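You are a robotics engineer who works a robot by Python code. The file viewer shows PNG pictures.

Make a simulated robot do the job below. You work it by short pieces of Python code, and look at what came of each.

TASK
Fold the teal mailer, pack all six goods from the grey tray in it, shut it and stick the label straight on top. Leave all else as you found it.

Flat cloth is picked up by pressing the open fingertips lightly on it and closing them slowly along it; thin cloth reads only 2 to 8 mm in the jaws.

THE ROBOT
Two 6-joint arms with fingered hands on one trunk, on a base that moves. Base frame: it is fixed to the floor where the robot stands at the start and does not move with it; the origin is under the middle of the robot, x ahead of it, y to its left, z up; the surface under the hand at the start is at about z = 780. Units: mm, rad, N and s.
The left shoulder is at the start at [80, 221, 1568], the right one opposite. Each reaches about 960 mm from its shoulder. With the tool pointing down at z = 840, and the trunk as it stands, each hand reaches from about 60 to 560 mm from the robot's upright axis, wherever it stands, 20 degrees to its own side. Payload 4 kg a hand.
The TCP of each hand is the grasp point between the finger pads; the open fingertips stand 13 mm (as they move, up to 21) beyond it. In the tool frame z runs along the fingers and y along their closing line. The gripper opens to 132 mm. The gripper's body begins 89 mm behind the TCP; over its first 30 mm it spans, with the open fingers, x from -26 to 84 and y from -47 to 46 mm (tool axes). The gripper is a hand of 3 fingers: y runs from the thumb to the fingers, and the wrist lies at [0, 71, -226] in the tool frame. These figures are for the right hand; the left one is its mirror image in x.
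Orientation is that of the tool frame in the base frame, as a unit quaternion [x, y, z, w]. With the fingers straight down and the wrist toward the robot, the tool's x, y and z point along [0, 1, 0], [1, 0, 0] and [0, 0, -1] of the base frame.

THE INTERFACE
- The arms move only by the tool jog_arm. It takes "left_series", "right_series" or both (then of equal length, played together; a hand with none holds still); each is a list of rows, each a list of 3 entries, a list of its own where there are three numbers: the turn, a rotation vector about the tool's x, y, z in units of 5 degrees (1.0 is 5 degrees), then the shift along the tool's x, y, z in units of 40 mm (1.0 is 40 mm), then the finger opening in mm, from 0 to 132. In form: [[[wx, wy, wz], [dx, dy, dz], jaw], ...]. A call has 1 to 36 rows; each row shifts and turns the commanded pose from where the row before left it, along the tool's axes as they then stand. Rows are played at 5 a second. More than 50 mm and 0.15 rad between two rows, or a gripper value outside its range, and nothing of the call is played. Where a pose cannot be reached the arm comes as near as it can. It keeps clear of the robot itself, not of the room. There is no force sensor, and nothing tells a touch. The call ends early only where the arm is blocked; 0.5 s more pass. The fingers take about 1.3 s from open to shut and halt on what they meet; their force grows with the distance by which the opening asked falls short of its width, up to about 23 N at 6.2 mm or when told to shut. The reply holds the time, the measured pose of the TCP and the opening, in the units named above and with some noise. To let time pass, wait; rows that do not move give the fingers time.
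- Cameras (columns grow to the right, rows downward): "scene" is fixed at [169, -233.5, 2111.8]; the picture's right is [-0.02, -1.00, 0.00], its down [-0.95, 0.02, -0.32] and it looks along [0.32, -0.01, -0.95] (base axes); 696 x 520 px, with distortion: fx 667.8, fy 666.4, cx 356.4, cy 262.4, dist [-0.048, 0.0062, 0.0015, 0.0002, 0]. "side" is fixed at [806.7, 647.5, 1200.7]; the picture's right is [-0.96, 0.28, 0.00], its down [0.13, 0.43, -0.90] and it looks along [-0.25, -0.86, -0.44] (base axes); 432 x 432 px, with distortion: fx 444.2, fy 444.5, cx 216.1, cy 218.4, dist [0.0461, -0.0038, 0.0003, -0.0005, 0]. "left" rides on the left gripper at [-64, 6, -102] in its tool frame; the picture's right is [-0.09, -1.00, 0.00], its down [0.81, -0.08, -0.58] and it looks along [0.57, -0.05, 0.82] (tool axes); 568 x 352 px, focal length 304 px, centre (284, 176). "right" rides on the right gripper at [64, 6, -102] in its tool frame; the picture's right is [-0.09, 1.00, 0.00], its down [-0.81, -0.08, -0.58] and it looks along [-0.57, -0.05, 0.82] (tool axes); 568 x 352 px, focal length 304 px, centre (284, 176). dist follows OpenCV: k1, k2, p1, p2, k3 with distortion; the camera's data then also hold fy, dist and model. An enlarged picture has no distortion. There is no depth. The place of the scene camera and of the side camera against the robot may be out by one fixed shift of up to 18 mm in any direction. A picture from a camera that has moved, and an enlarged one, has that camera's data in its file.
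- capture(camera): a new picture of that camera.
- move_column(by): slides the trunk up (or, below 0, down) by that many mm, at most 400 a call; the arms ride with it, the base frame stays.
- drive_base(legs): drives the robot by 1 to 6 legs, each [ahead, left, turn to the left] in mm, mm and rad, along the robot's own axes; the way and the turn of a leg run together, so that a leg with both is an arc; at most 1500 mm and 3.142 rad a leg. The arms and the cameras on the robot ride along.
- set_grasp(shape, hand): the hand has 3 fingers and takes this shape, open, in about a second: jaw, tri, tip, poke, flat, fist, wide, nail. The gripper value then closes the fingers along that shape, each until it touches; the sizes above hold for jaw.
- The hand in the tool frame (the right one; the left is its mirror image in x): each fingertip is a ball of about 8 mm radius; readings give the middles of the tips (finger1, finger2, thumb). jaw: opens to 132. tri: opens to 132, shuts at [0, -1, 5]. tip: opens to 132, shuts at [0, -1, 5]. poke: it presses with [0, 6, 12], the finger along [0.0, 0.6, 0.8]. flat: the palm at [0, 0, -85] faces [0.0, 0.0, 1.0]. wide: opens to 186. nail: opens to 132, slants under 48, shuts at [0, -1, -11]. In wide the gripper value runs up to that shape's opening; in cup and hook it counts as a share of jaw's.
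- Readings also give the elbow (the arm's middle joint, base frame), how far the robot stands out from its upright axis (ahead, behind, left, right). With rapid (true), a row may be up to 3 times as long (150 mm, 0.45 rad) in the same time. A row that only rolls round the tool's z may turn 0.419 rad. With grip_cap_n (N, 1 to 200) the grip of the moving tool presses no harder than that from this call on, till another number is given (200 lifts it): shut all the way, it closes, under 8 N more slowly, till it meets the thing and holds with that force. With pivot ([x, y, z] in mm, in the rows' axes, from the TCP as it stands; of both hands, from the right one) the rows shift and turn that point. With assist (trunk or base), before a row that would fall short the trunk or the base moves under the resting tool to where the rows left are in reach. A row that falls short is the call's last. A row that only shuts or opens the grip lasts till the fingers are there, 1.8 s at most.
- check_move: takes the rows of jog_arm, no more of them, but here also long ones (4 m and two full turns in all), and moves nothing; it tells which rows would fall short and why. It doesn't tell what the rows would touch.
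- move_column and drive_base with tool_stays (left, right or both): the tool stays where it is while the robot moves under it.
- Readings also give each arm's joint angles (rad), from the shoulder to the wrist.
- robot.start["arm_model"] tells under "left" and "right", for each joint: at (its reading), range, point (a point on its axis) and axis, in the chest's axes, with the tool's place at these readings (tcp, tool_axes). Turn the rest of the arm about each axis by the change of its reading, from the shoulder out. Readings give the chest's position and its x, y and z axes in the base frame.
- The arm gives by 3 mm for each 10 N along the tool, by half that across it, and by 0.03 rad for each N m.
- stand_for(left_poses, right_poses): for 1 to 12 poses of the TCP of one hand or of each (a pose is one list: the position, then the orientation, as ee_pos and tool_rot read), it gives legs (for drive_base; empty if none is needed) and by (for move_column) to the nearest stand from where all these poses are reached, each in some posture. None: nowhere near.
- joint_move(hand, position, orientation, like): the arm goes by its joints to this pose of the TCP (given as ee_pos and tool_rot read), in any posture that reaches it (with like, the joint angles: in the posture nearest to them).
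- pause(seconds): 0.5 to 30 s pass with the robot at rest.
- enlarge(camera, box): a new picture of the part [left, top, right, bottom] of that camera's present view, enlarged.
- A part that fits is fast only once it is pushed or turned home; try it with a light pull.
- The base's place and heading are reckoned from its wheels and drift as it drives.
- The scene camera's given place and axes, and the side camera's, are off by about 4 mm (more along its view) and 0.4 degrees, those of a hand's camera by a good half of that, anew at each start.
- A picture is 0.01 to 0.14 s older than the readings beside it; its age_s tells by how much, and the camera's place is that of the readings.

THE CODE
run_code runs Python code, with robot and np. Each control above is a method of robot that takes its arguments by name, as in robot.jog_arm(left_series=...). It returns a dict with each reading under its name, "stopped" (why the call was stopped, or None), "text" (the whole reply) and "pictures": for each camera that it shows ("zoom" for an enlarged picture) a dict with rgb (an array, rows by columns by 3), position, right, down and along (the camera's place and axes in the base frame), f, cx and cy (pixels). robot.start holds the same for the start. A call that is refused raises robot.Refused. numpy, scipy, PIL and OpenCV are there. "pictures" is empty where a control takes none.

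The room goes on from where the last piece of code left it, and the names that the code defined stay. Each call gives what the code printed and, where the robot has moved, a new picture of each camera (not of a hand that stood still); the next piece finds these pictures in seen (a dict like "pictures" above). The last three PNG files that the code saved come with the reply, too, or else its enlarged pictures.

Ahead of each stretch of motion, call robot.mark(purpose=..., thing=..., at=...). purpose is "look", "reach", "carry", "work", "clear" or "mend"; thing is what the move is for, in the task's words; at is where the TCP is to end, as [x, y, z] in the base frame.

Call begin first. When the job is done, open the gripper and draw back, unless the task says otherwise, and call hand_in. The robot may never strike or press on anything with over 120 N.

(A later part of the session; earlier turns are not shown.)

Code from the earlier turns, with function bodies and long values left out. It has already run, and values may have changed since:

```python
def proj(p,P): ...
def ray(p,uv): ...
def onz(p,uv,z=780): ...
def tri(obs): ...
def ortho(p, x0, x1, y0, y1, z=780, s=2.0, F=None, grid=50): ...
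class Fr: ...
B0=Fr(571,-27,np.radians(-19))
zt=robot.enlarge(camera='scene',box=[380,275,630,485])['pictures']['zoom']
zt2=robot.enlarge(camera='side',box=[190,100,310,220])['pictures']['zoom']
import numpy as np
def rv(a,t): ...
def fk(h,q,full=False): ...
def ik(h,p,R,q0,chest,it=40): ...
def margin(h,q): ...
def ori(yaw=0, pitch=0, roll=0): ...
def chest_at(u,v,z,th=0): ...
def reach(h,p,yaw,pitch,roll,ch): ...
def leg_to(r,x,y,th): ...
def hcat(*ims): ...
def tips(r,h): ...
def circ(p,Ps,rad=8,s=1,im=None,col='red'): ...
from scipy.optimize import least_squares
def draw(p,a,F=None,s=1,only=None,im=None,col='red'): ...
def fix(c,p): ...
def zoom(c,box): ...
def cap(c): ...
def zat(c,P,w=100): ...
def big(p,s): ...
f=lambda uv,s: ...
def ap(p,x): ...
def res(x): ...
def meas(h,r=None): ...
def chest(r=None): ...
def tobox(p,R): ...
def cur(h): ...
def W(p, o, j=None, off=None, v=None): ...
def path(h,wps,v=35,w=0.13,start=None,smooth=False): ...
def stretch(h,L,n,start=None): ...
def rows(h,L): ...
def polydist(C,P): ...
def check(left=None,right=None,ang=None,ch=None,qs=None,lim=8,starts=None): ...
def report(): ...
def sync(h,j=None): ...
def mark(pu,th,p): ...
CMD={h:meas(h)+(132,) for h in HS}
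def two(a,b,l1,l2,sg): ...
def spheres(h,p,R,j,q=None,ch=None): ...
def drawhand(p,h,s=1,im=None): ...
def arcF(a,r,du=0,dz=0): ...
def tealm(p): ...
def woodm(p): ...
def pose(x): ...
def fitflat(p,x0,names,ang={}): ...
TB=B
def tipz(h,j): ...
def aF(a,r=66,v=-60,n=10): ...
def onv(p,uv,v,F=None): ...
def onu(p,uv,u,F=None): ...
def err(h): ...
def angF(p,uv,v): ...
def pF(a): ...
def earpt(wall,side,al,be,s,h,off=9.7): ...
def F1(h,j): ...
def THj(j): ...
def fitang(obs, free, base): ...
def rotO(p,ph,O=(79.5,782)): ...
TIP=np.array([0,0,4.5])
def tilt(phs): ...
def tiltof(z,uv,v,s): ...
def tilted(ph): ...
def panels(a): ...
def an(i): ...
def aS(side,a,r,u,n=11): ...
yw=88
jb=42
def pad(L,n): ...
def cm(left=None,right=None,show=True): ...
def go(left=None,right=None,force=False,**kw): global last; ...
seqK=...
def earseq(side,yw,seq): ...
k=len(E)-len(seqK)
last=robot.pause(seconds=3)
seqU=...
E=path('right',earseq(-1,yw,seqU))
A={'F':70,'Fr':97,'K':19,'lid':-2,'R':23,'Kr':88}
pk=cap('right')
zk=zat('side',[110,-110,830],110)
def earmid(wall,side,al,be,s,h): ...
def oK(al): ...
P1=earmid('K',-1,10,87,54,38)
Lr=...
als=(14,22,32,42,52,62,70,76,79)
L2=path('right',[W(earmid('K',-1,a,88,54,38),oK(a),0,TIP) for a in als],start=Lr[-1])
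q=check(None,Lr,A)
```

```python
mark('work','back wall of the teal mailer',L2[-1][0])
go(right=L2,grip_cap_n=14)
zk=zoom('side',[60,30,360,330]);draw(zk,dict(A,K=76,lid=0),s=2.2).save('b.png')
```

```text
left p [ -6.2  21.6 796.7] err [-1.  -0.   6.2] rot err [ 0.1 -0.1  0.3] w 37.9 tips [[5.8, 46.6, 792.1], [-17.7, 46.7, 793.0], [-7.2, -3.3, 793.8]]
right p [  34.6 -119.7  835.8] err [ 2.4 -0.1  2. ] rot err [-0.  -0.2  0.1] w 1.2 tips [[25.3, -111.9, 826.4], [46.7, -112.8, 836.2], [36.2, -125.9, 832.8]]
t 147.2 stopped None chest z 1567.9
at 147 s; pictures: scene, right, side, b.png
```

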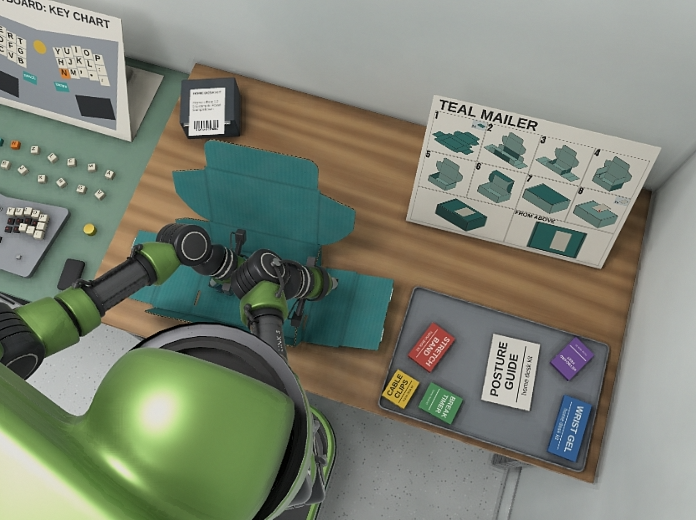

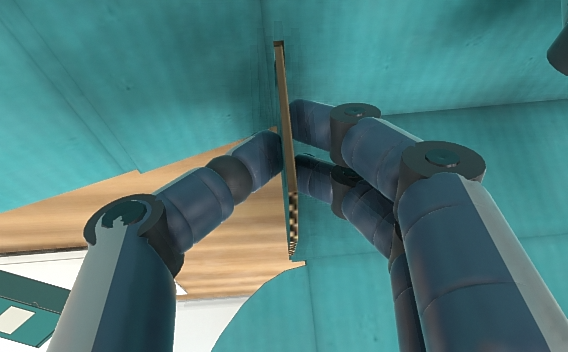

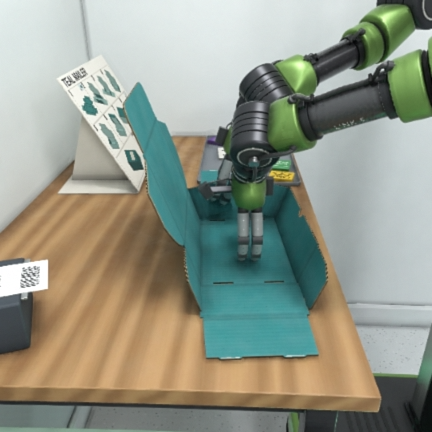

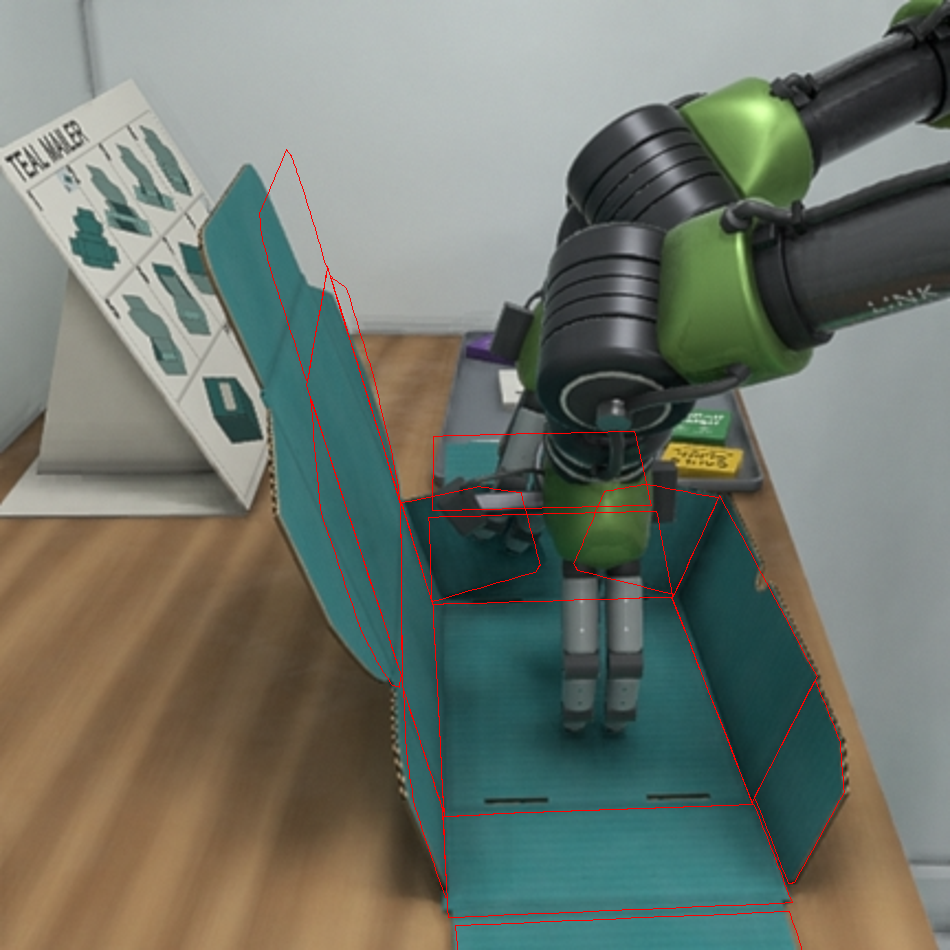

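```python
als=(72,62,52,43,38)
L2=path('right',[W(earmid('K',-1,a,88,54,38),oK(a),0,TIP) for a in als])
Pe=earmid('K',-1,38,88,54,38)
L3=path('right',[W(Pe,oK(38),22,TIP),W(Pe+[0,-2,6],oK(38),40,TIP),W(Pe+[-14,-10,48],(89,14,-12),50,TIP,v=24)],start=L2[-1])
check(None,L3,dict(A,K=36,lid=-7))
mark('clear','back wall of the teal mailer',L3[-1][0])
go(right=L2+L3,grip_cap_n=200)
A.update(K=36,lid=-7)
zk=zoom('side',[20,60,360,380]);draw(zk,A,s=2.2).save('b.png')
zc=zoom('scene',[100,100,420,400]);draw(zc,A,s=1.5).save('a.png')
```

```text
rows 4 margins {'left': (np.float64(1.09), 'j6', 3), 'right': (np.float64(0.57), 'j6', 1)} max dq {'left': np.float64(0.05), 'right': np.float64(0.21)}
   hands ((55.7), 'wrist', 'wrist', 0)
left p [ -5.8  21.6 796.7] err [-0.5 -0.   6.2] rot err [ 0.1 -0.1  0.4] w 37.9 tips [[6.2, 46.6, 792.1], [-17.3, 46.6, 793.0], [-6.7, -3.3, 793.8]]
right p [  63.5 -131.5  900.8] err [ 2.2 -1.   0.6] rot err [-0.  -0.1 -0.2] w 49.3 tips [[51.4, -97.3, 901.6], [74.9, -98.8, 905.9], [66.1, -163.2, 888.4]]
t 150.3 stopped None chest z 1567.8
at 150 s; pictures: scene, right, side, b.png, a.png
```

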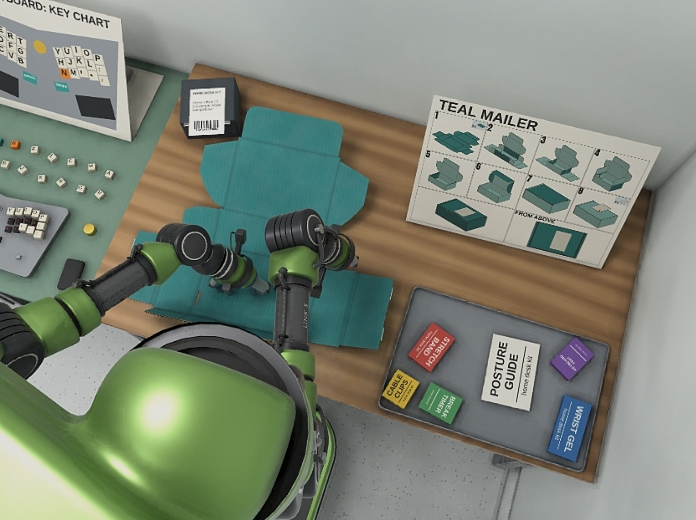

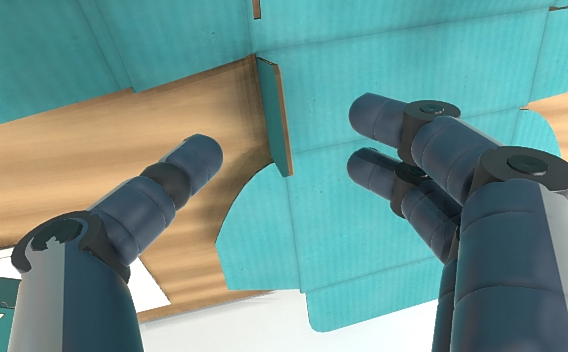

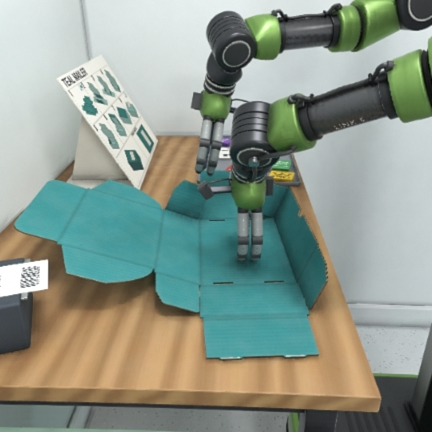

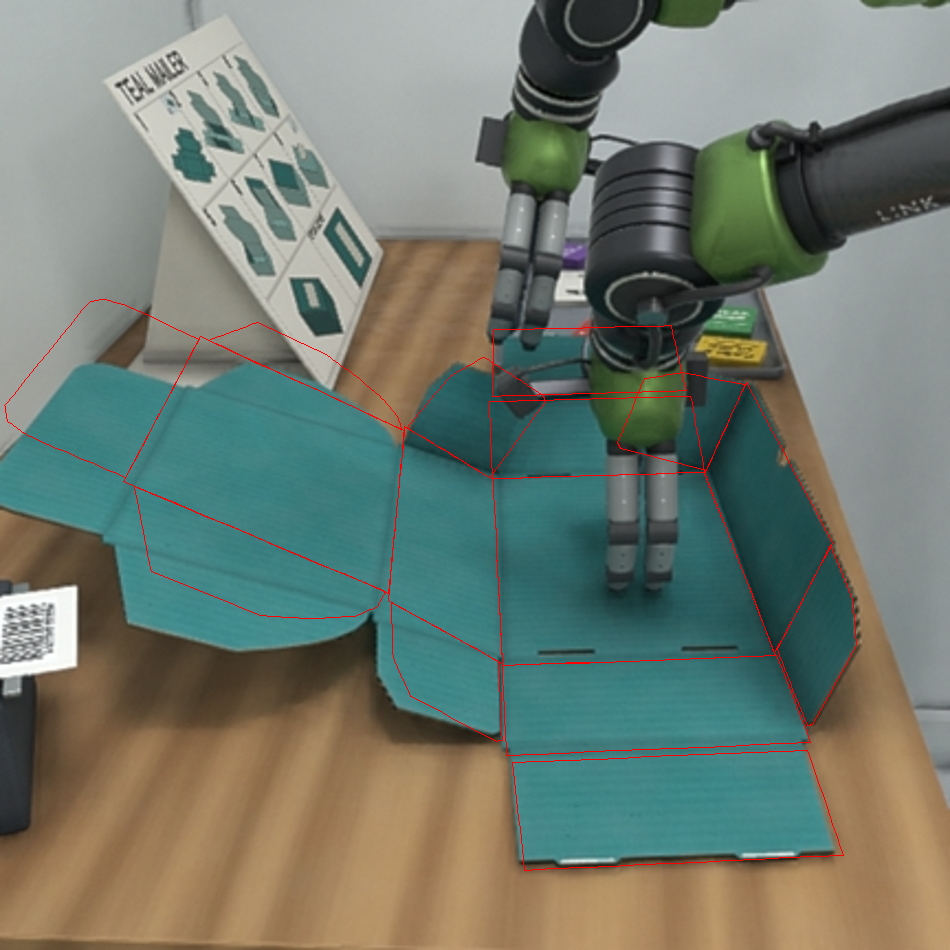

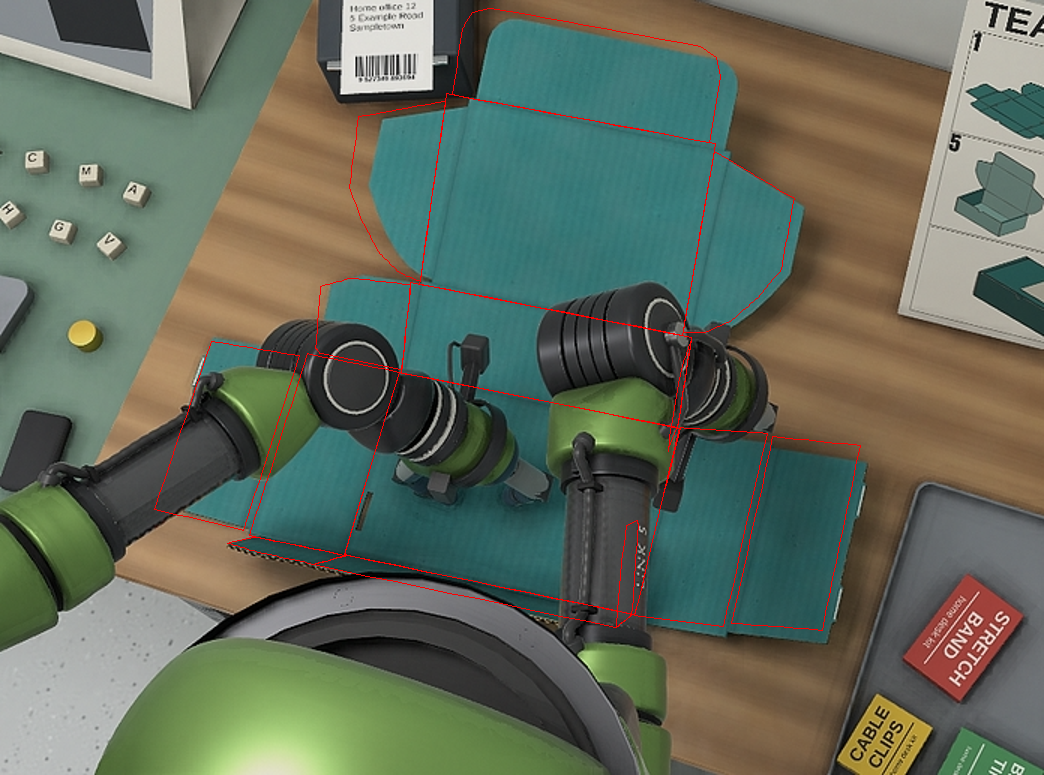

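```python
def fitall(obs,free,base,posefree=True):
    def r(x):
        a=dict(base);a.update(zip(free,x[3:]));P=panels(a);F=pose(x[:3])
        o=[(proj(p,F(P[k][i]+[0,0,0.8]))-uv)*((F(P[k][i])-p['position'])@p['along'])/p['f'] for p,uv,k,i in obs]
        return np.r_[np.concatenate(o),x[:3]*(0.01 if posefree else 100)]
    s=least_squares(r,np.r_[0,0,0,[base.get(k,0) for k in free]]);print(s.x[:3].round(2),{k:round(float(v),1) for k,v in zip(free,s.x[3:])},'res',s.fun[:-3].round(1));return s.x[:3],dict(base,**dict(zip(free,s.x[3:])))
obs=[(zc,f(uv,1.5),k,i) for uv,k,i in [((869,460),'Ri',2),((829,643),'Ri',1),((727,636),'R',1),((382,120),'Dl',5),((804,208),'Dr',5),((468,98),'lid',2),((731,152),'lid',1),((229,545),'Fl',3)]]
obs+=[(zk,f(uv,2.2),k,i) for uv,k,i in [((520,861),'Li',2),((835,852),'Li',1),((128,623),'Dl',5),((104,540),'lid',2),((398,707),'Kl',3),((372,617),'K',2),((858,645),'Fl',3),((748,383),'F',1),((458,363),'Kr',3)]]
x2,A2=fitall(obs,['F','K','lid','R','Ri','Dl','Dr','Kr','Fl','Kl','L'],dict(A,Ri=0))
draw(zc,A2,F=pose(x2),s=1.5).save('a.png');draw(zk,A2,F=pose(x2),s=2.2).save('b.png')
```

```text
[-1.97 -2.35 -0.92] {'F': 71.5, 'K': 22.7, 'lid': -3.3, 'R': 17.2, 'Ri': 1.2, 'Dl': 0.2, 'Dr': -14.2, 'Kr': 91.6, 'Fl': -3.2, 'Kl': 1.2, 'L': 0.3} res [-0.2  0.2 -0.4  0.5  0.5 -0.6  0.2 -0.6 -0.3 -0.7  1.7  0.5 -0.8 -0.8
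 -0.4 -0.1 -0.6  0.6  1.1 -0.5 -0.5 -0.  -1.1 -0.5 -0.1 -0.1  1.5  0.9
  0.2 -0.6  0.7 -2.2  0.4  0. ]
at 150 s; pictures: a.png, b.png
```

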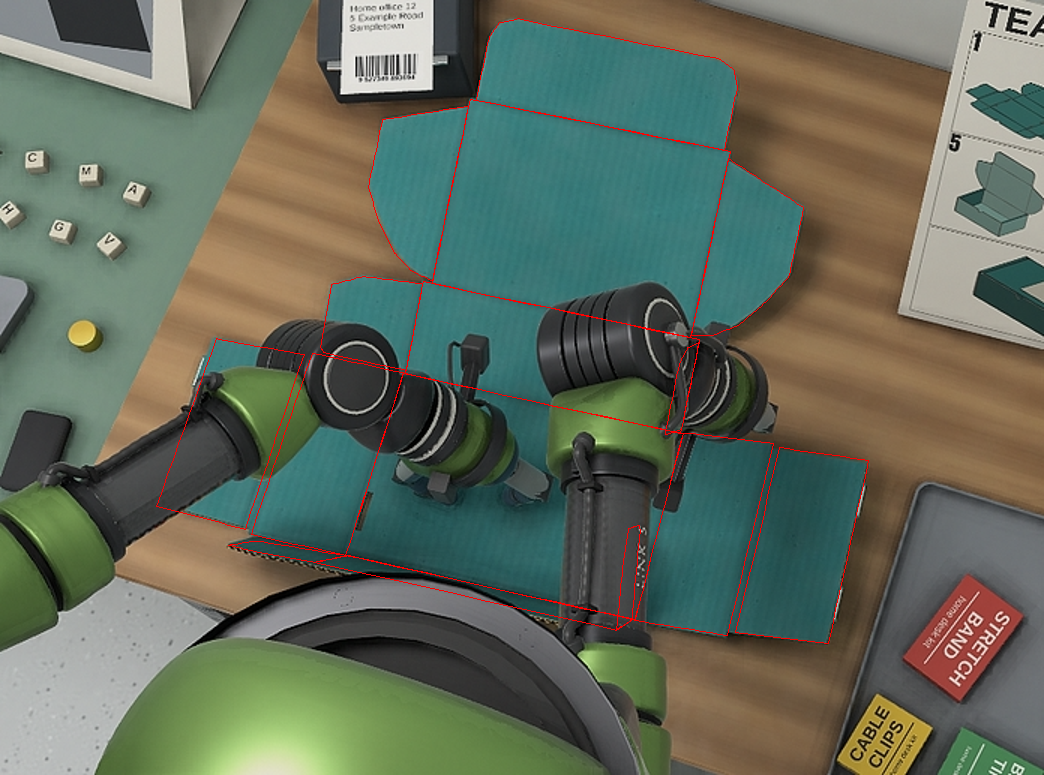

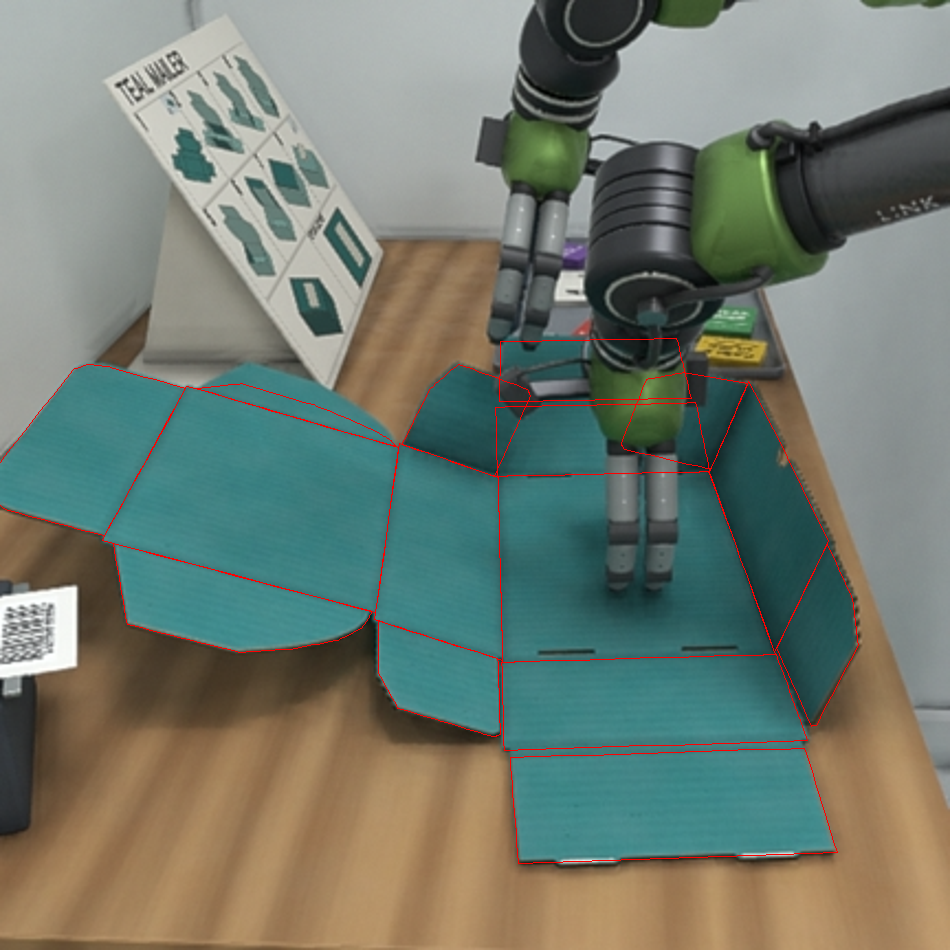

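```python
B=pose(x2);A={'F':71.5,'Fr':97,'K':23,'lid':-3,'R':17,'Kr':87}
def sidept(side,t1,ps,r,u,off=10.5):
    a=np.radians(t1);d=lambda x:np.array([0,side*np.cos(x),np.sin(x)]);m=lambda x:np.array([0,side*np.sin(x),-np.cos(x)])
    a2=a+np.radians(ps)/2;a3=a+np.radians(ps)
    return np.array([u,side*119.5,782])+79.5*d(a)+6*d(a2)+r*d(a3)+off*m(a3)
def outpt(side,t1,r,u,off=10.5): return aS(side,t1,r,u,off)
s1=[(19,0,64,42,44),(27,2,58,43,44),(38,7,54,44,44),(50,14,50,45,44),(62,23,47,46,46),(73,33,45,47,46),(83,44,44,48,46),(90,54,44,48,46)]
app=path('right',[W([25,-255,885],(90,34,-4),48,THj(48),v=36),W([0,-300,850],(90,42,0),44,THj(44),v=30),W([0,-296,818],(90,42,0),44,THj(44),v=16),W([0,-280,815],(90,42,0),44,THj(44),v=16)])
E=path('right',[W(sidept(-1,t,ps,r,0),(90,pt,0),j,THj(j)) for t,ps,r,pt,j in s1],start=app[-1])
q=check(None,app,A);k=len(E)-len(s1)
check(None,E,lambda i:dict(A,R=s1[max(i-k,0)][0],Ri=s1[max(i-k,0)][1]),qs=q)
cm(right=app+E)
def tray_clear(L,h='right'):
    w=1e9
    for p,R,j in L:
        S,nm=spheres(h,p,R,j);T=TB.inv(B(S[:,:3]));m=(T[:,1]-S[:,3]<-305)&(T[:,0]<125)&(T[:,0]>-190)
        if m.any(): w=min(w,(T[m,2]-S[m,3]).min())
    print('lowest over tray',round(w,1))
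tray_clear(app+E)
```

```text
rows 12 margins {'left': (np.float64(1.09), 'j6', 11), 'right': (np.float64(0.6), 'j6', 3)} max dq {'left': np.float64(0.05), 'right': np.float64(0.16)}
   hands ((90.9), 'palm', 'f1d', 0); right/thtip/Ri (5.4, 11)
rows 10 margins {'left': (np.float64(1.09), 'j6', 9), 'right': (np.float64(0.45), 'j6', 7)} max dq {'left': 0, 'right': np.float64(0.11)}
   right/thtip/Ri (-1.6, 5); right/thd/Ri (-10.0, 5); hands ((23.7), 'palm', 'f1tip', 9)
check_move: every row is in reach
lowest over tray 809.1
at 150 s; pictures: scene, side
```

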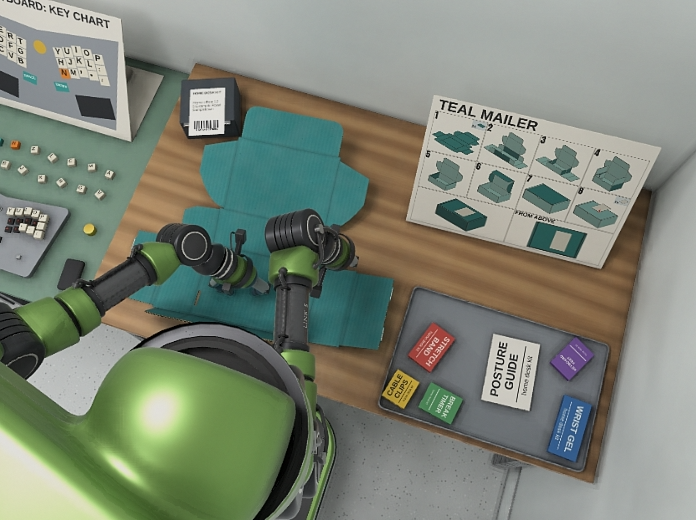

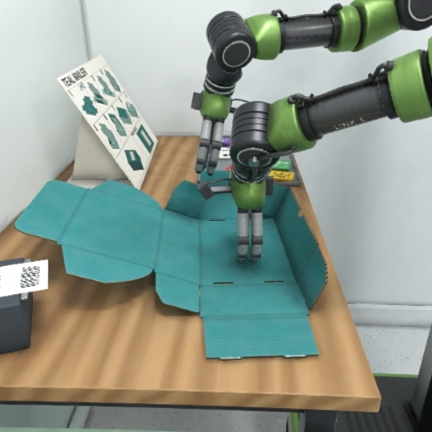

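```python
def sc_uv(px): return proj(zt,B0([160-px[1]/2,-280-px[0]/2,800]))
ztf=fix('scene',zt);zt2f=fix('side',zt2);ss=1000/432
G={'red':[((190,255),(281,590)),((293,289),(343,535)),((237,450),(592,567)),((133,415),(538,627))],
'green':[((249,488),(649,564)),((387,512),(673,492)),((367,620),(840,501)),((230,596),(826,570))],
'white':[((435,224),(241,484)),((624,209),(231,394)),((645,478),None),((455,492),None)],
'blue':[((760,375),(458,338)),((872,380),(464,289)),((857,611),(762,297)),((745,606),(764,343))],
'purple':[((755,135),None),((841,184),None),((768,314),(378,326)),((679,268),(311,361))],
'yellow':[((109,479),(650,641)),((208,502),(679,587)),(None,(871,603)),(None,(851,659))]}
GZ={}
for n,L in G.items():
    o=[tri([(ztf,sc_uv(a)),(zt2f,f(b,ss))]) for a,b in L if a and b]
    zz_=np.mean([x[0][2] for x in o]);GZ[n]=zz_
    C=np.array([TB.inv(onz(ztf,sc_uv(a),zz_) if a else onz(zt2f,f(b,ss),zz_)) for a,b in L])
    print(n,'z',[round(x[0][2],1) for x in o],'miss',[round(x[1][0],1) for x in o],'c',C.mean(0).round(1),'sides',np.linalg.norm(C-np.roll(C,-1,0),axis=1).round(1))
for n,a,b in(('red',(538,627),(538,665)),('green',(649,564),(648,598)),('white',(241,484),(242,499)),('blue',(458,338),(458,361)),('purple',(311,361),(311,389)),('yellow',(650,641),(650,677))):
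    P=onz(zt2f,f(a,ss),GZ[n]);print(n,'height',round(P[2]-onv(zt2f,f(b,ss),TB.inv(P)[1],TB)[2],1))
for t,ps,r,pt,j in s1: check(None,[W(sidept(-1,t,ps,r,0),(90,pt,0),j,THj(j))[:3]],dict(A,R=t,Ri=ps),lim=3)
```

```text
red z [np.float64(797.5), np.float64(797.7), np.float64(797.9), np.float64(797.1)] miss [np.float64(0.5), np.float64(0.2), np.float64(0.5), np.float64(1.0)] c [ -16.3 -385.5  797.5] sides [54.1 85.1 54.8 84.8]
green z [np.float64(796.9), np.float64(797.3), np.float64(798.4), np.float64(799.2)] miss [np.float64(0.7), np.float64(0.7), np.float64(0.6), np.float64(0.5)] c [-117.2 -432.8  798. ] sides [69.8 54.8 69.3 54.7]
white z [np.float64(789.9), np.float64(791.9)] miss [np.float64(0.4), np.float64(0.7)] c [ -14.4 -549.3  790.9] sides [ 94.9 135.3  95.3 134.8]
blue z [np.float64(793.7), np.float64(797.1), np.float64(797.4), np.float64(795.3)] miss [np.float64(0.7), np.float64(0.9), np.float64(0.6), np.float64(1.2)] c [ -86.9 -682.3  795.9] sides [ 55.8 115.5  55.8 115.5]
purple z [np.float64(797.0), np.float64(796.2)] miss [np.float64(1.1), np.float64(1.8)] c [  46.6 -658.5  796.6] sides [49.3 74.3 49.9 76.4]
yellow z [np.float64(797.9), np.float64(797.0)] miss [np.float64(0.5), np.float64(0.2)] c [-114.1 -352.2  797.4] sides [50.7 59.1 48.7 59. ]
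red height 12.3
green height 11.4
white height 5.4
blue height 9.0
purple height 10.7
yellow height 11.6
rows 1 margins {'left': (np.float64(1.09), 'j6', 0), 'right': (np.float64(0.71), 'j6', 0)} max dq {'left': np.float64(0.05), 'right': np.float64(0.79)}
   right/thtip/Ri (0.5, 0); right/thd/Ri (-0.7, 0); hands ((168.7), 'thd', 'f1tip', 0)
rows 1 margins {'left': (np.float64(1.09), 'j6', 0), 'right': (np.float64(0.64), 'j6', 0)} max dq {'left': np.float64(0.05), 'right': np.float64(0.76)}
   right/thtip/Ri (0.5, 0); right/thd/Ri (1.4, 0); hands ((160.6), 'thd', 'f1tip', 0)
rows 1 margins {'left': (np.float64(1.09), 'j6', 0), 'right': (np.float64(0.56), 'j6', 0)} max dq {'left': np.float64(0.05), 'right': np.float64(0.72)}
   right/thtip/Ri (0.4, 0); hands ((152.1), 'thd', 'f1tip', 0)
rows 1 margins {'left': (np.float64(1.09), 'j6', 0), 'right': (np.float64(0.5), 'j6', 0)} max dq {'left': np.float64(0.05), 'right': np.float64(0.66)}
   right/thtip/Ri (0.5, 0); hands ((129.7), 'palm', 'f1tip', 0)
rows 1 margins {'left': (np.float64(1.09), 'j6', 0), 'right': (np.float64(0.46), 'j6', 0)} max dq {'left': np.float64(0.05), 'right': np.float64(0.6)}
   right/thtip/Ri (0.6, 0); hands ((100.9), 'palm', 'f1tip', 0)
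rows 1 margins {'left': (np.float64(1.09), 'j6', 0), 'right': (np.float64(0.45), 'j6', 0)} max dq {'left': np.float64(0.05), 'right': np.float64(0.61)}
   right/thtip/Ri (0.8, 0); hands ((73.3), 'palm', 'f1tip', 0)
rows 1 margins {'left': (np.float64(1.09), 'j6', 0), 'right': (np.float64(0.47), 'j6', 0)} max dq {'left': np.float64(0.05), 'right': np.float64(0.63)}
   right/thtip/Ri (1.0, 0); hands ((46.0), 'palm', 'f1tip', 0)
rows 1 margins {'left': (np.float64(1.09), 'j6', 0), 'right': (np.float64(0.5), 'j6', 0)} max dq {'left': np.float64(0.05), 'right': np.float64(0.63)}
   right/thtip/Ri (1.2, 0); hands ((23.7), 'palm', 'f1tip', 0)
at 150 s; pictures: none, as the robot has not moved
```

```python
mark('reach','right side wall of the teal mailer',app[-1][0])
go(right=app)
mark('work','right side wall of the teal mailer',E[-1][0])
go(right=E)
AA=dict(A,R=90,Ri=54)
draw(cap('right'),AA,s=1.5,only=['R','Ri','Fr','Kr','base']).save('a.png')
hcat(draw(zat('scene',[0,-110,850],150),AA,s=1.2,only=['R','Ri','Fr','Kr','base']),draw(zat('side',[0,-110,850],150),AA,s=1.5,only=['R','Ri','Fr','Kr','base'])).save('b.png')
```

```text
left p [ -4.2  23.6 796.7] err [-0.6 -0.2  6.2] rot err [ 0.2 -0.1  0.4] w 37.9 tips [[7.3, 48.9, 792.1], [-16.2, 48.5, 793.1], [-4.8, -1.3, 793.8]]
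right p [-3.000e-01 -2.598e+02  8.392e+02] err [-0.3 -0.2  0.5] rot err [0.1 0.1 0.1] w 44.4 tips [[-12.0, -234.2, 854.9], [11.8, -234.3, 856.0], [-0.4, -280.5, 815.3]]
t 153.3 stopped None chest z 1568.1
left p [ -4.2  23.6 796.7] err [-0.6 -0.2  6.2] rot err [ 0.2 -0.1  0.4] w 37.9 tips [[7.3, 48.9, 792.1], [-16.2, 48.5, 793.1], [-4.8, -1.3, 793.8]]
right p [  3.4 -69.5 927.9] err [ 3.4 -0.6  0.2] rot err [-0.5  0.3  0.1] w 46.6 tips [[-8.9, -45.6, 947.8], [15.2, -44.0, 947.1], [3.2, -88.5, 901.5]]
t 155.9 stopped None chest z 1568.0
at 156 s; pictures: scene, right, side, a.png, b.png
```

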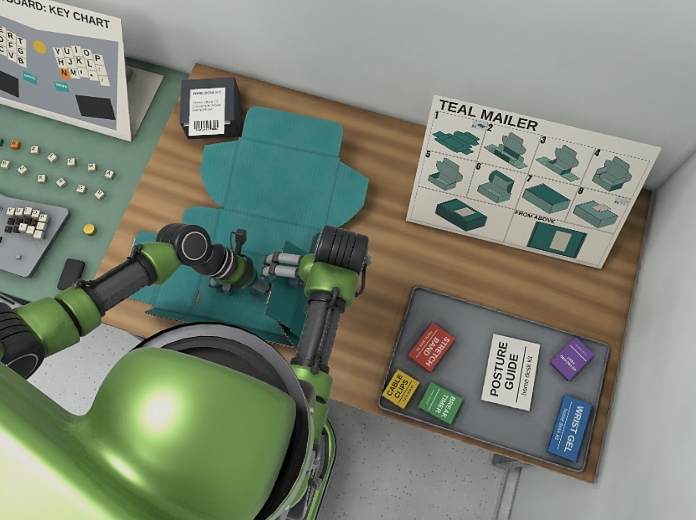

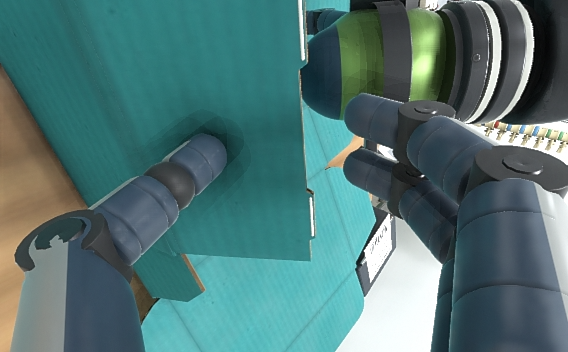

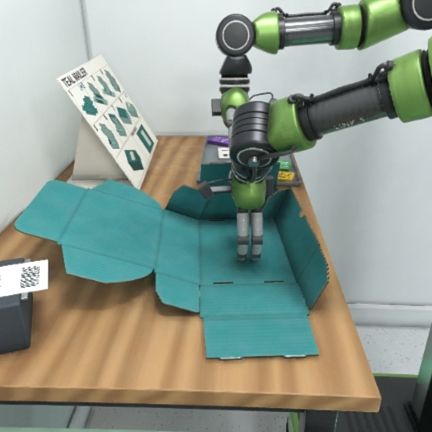

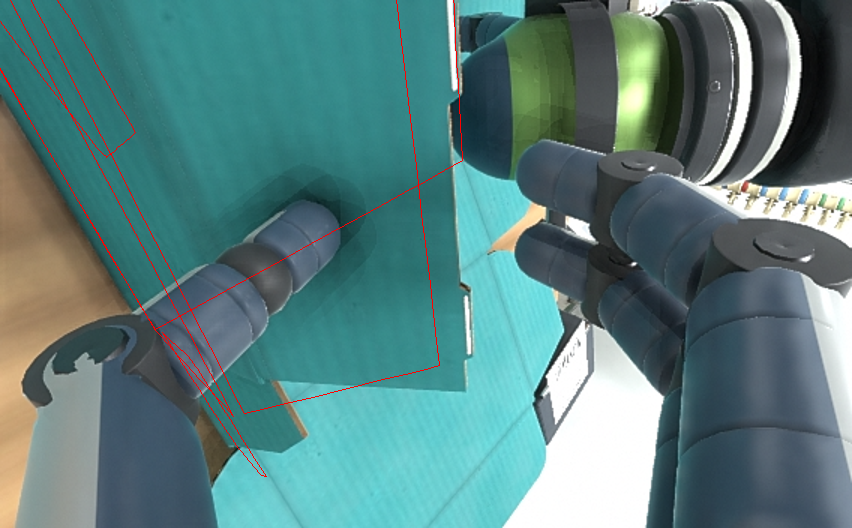

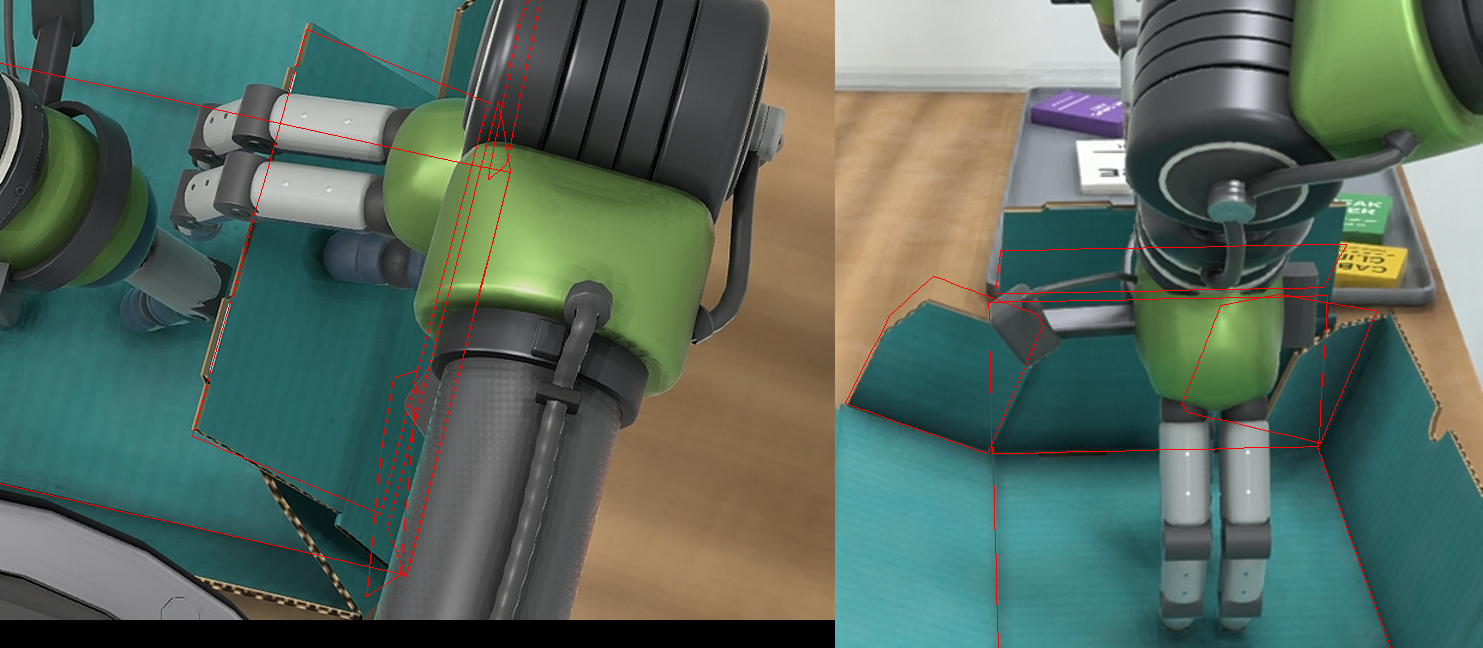

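```python
s2=[(88,34,46,47,46),(78,22,50,46,46),(66,14,56,45,46),(55,10,62,44,46),(44,7,68,44,46)]
E=path('right',[W(sidept(-1,t,ps,r,0),(90,pt,0),j,THj(j)) for t,ps,r,pt,j in s2]+[W([0,-262,880],(90,42,0),46,THj(46))])
mark('clear','right side wall of the teal mailer',E[-1][0])
go(right=E)
AA=dict(A,R=48,Ri=8)
pr=cap('right');draw(pr,AA,s=1.5,only=['R','Ri','Fr','Kr','base']).save('a.png')
z1=zat('scene',[0,-130,850],170);z2=zat('side',[0,-130,850],170)
hcat(draw(z1,AA,s=1.2,only=['R','Ri','Fr','Kr','base']),draw(z2,AA,s=1.5,only=['R','Ri','Fr','Kr','base'])).save('b.png')
```

```text
left p [ -4.1  23.7 796.7] err [-0.5 -0.2  6.2] rot err [ 0.1 -0.1  0.4] w 37.9 tips [[7.4, 48.9, 792.1], [-16.1, 48.5, 793.0], [-4.7, -1.2, 793.8]]
right p [   1.3 -241.8  902.8] err [ 1.3 -0.9 -1.6] rot err [ 0.4  0.2 -0.1] w 45.8 tips [[-11.0, -216.1, 920.5], [13.1, -214.7, 919.6], [1.0, -263.1, 878.2]]
t 158.0 stopped None chest z 1568.1
at 158 s; pictures: scene, right, side, a.png, b.png
```

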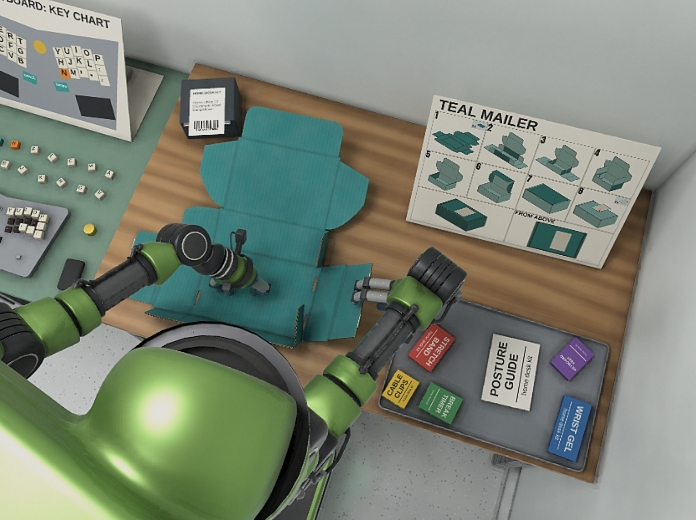

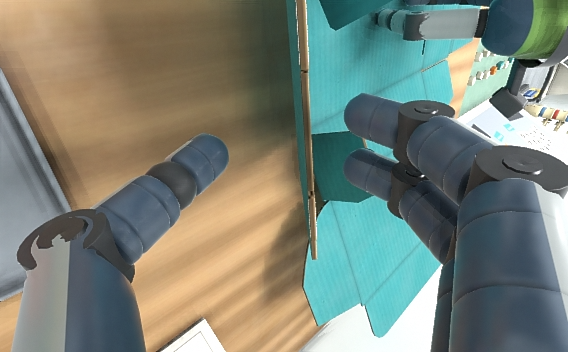

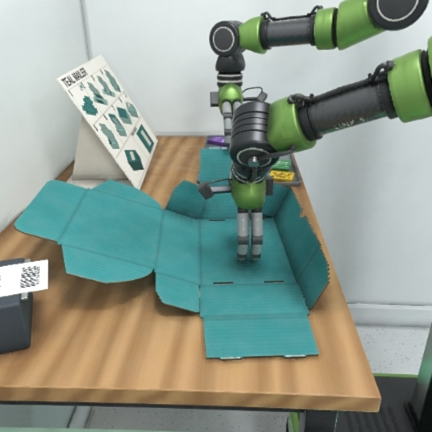

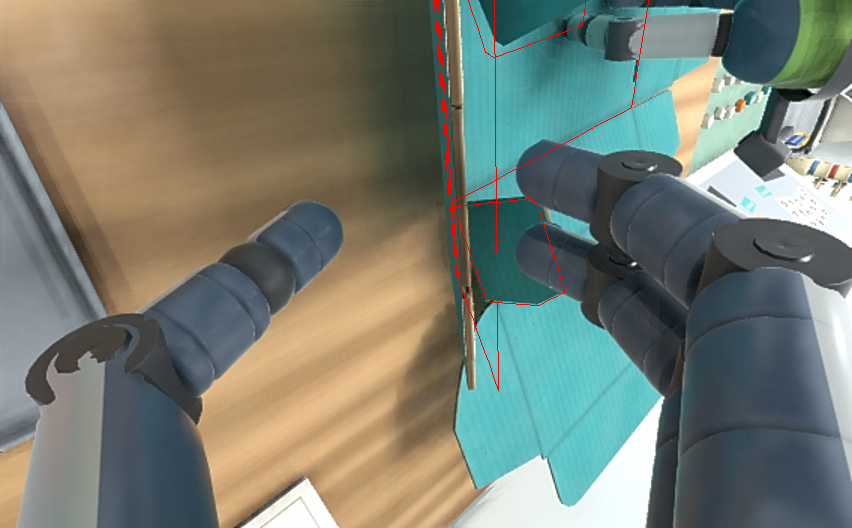

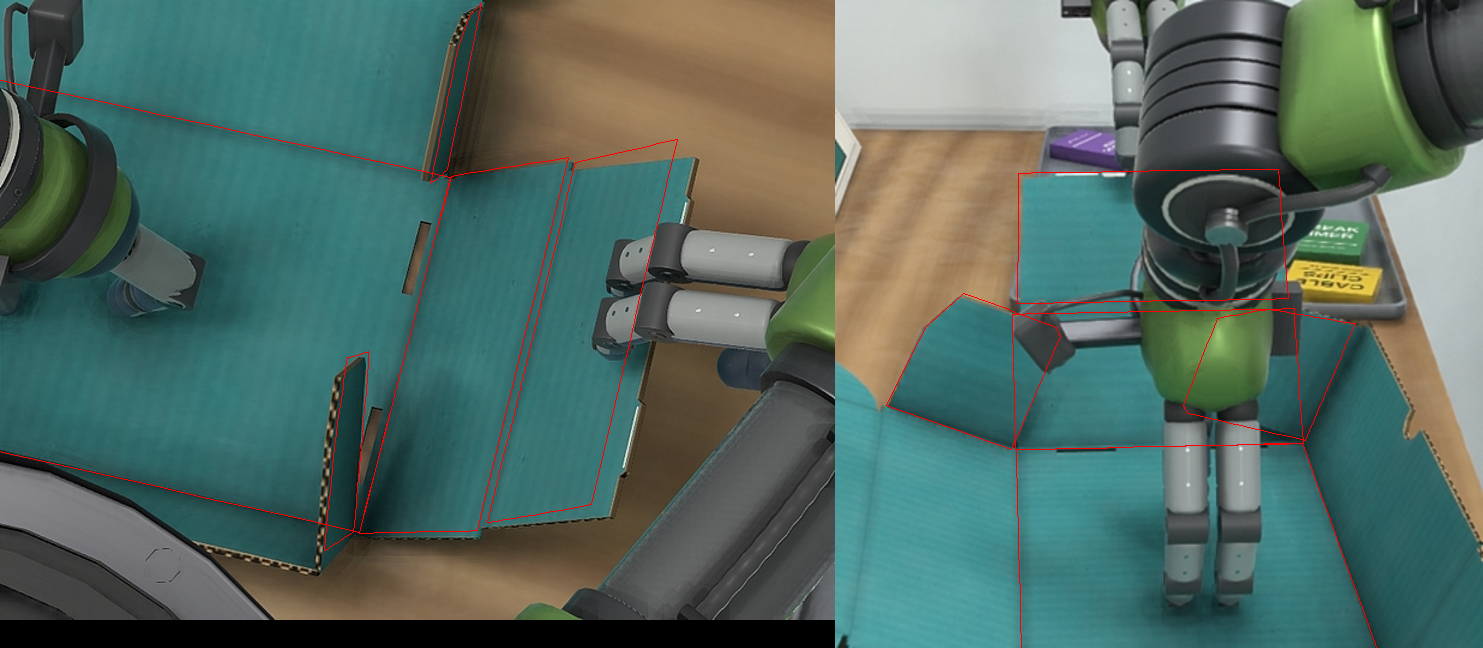

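```python
A={'F':65,'Fr':98,'K':23,'lid':-3,'R':47,'Ri':2,'Kr':90}
p,R,j=CMD['right'];CMD['right']=(p+B.R@np.array([1.3,-0.7,-0.8]),R,j)
oH=(90,24,0);jh=16
Lr=path('right',[W([0,-258,925],(90,38,0),40,THj(40),v=26),W([0,-190,940],(90,32,0),30,THj(30),v=36),W([-3,-70,900],oH,jh,THj(jh),v=36),W([-5,-36,820],oH,jh,THj(jh),v=30),W([-5,-35,797],oH,jh,THj(jh),v=12),W([-5,-35,786.5],oH,jh,THj(jh),v=5)])
pl,Rl,_=cur('left')
seq=[(0,67,46,48,112,26,14),(15,70,52,48,112,25,9.7),(32,73,56,48,112,23,9.7),(50,75,58,48,112,21,9.7),(68,76,58,48,112,19,9.7),(86,76,58,48,108,18,9.7),(102,75,58,48,98,17,9.7),(116,74,58,48,84,16,9.7),(128,74,58,48,66,15,9.7),(138,74,58,48,52,15,9.7)]
Ll=path('left',[(pl+[0,3,30],Rl,40,15),W([-25,55,890],(72,6,0),50,v=36),W([-110,150,905],(25,22,0),90,F1('left',90),v=36),W([-135,160,880],(8,26,0),108,F1('left',108),v=25),W([-130,163,850],(0,26,0),112,F1('left',112),v=20),W(earpt('F',1,67,0,46,48,15),(0,26,0),112,F1('left',112),v=16)])
print(len(Ll),len(Lr))
n=max(len(Ll),len(Lr));Lr2=[cur('right')]*max(0,n-len(Lr))+Lr
q=check(Ll,Lr2,A)
cm(Ll,Lr2)
E=path('left',[W(earpt('F',1,al,be,s,h,off),(0,pt,0),j,F1('left',j)) for be,al,s,h,j,pt,off in seq[1:]]+[W([x,v,823],(0,15,0),j,THj(j)) for x,v,j in((-107,90,42),(-104,85,33),(-103,82,27),(-103,81,23))],start=Ll[-1])
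bs=[s[0] for s in seq[1:]]+[143,149,154,157];print(len(E),len(bs))
check(E,[Lr[-1]],lambda i:dict(A,F=74,Fl=bs[min(i,len(bs)-1)]),qs=q)
```

```text
21 16
rows 21 margins {'left': (np.float64(0.5), 'j2', 15), 'right': (np.float64(0.37), 'j6', 8)} max dq {'left': np.float64(0.13), 'right': np.float64(0.14)}
   left/f1tip/table (7.5, 0); left/f2tip/table (7.5, 0); left/thtip/table (-24.3, 20); hands ((138.7), 'cam', 'f1d', 10); left/thd/table (-15.1, 20); left/f2tip/Fl (4.0, 20); right/thtip/table (-2.5, 20); left/f1tip/Fl (4.0, 20); left/f1d/Fl (4.3, 20); left/f2d/Fl (3.6, 20); right/thd/table (2.7, 20)
check_move: every row is in reach
13 13
rows 13 margins {'left': (np.float64(0.34), 'j6', 7), 'right': (np.float64(0.69), 'j6', 12)} max dq {'left': np.float64(0.11), 'right': 0}
   left/thtip/table (-14.1, 0); left/thd/table (-4.8, 0); left/f2tip/Fl (-1.3, 12); left/f2d/Fl (-0.5, 3); right/thtip/table (-2.5, 0); right/thd/table (2.7, 12); hands ((39.0), 'wrist', 'wrist', 12); left/f2m/Fl (3.7, 4); left/thtip/F (1.6, 12); left/thd/F (6.5, 11)
at 158 s; pictures: scene, side
```

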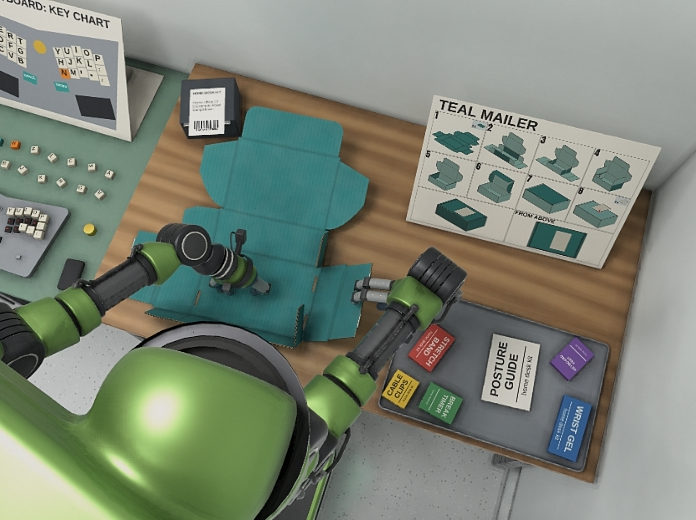

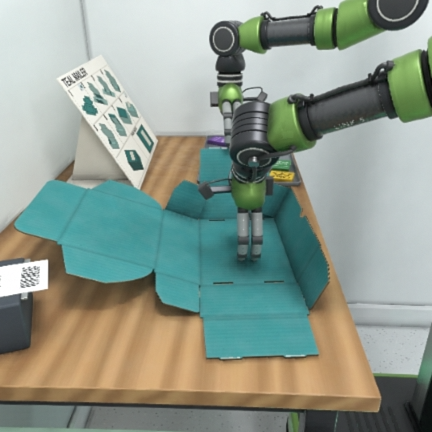

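```python
mark('reach','left front ear of the teal mailer',Ll[-1][0])
go(Ll,Lr2)
print(last['left_fingertips'])
zk=zoom('side',[150,150,400,400]);draw(zk,A,s=2.2).save('b.png')
zc=zoom('scene',[100,100,420,400]);draw(zc,A,s=1.5).save('a.png')
```

```text
left p [-173.6  175.5  796.6] err [-1.8 -0.  -0.2] rot err [-0.2  0.2  0.4] w 112.6 tips [[-112.7, 164.2, 818.8], [-113.8, 188.3, 819.4], [-230.3, 175.4, 764.8]]
right p [ -7.8 -21.2 803.8] err [-2.8 -0.1  6.7] rot err [-0.1  0.1  0.1] w 16.2 tips [[-20.0, -5.0, 805.1], [4.0, -5.8, 805.4], [-8.3, -33.7, 795.2]]
t 163.7 stopped None chest z 1567.5
[[-11.8, 64.4, 6.6], [12.3, 63.8, 5.5], [0.4, -64.9, 3.9]]
at 164 s; pictures: scene, right, left, side, b.png, a.png
```

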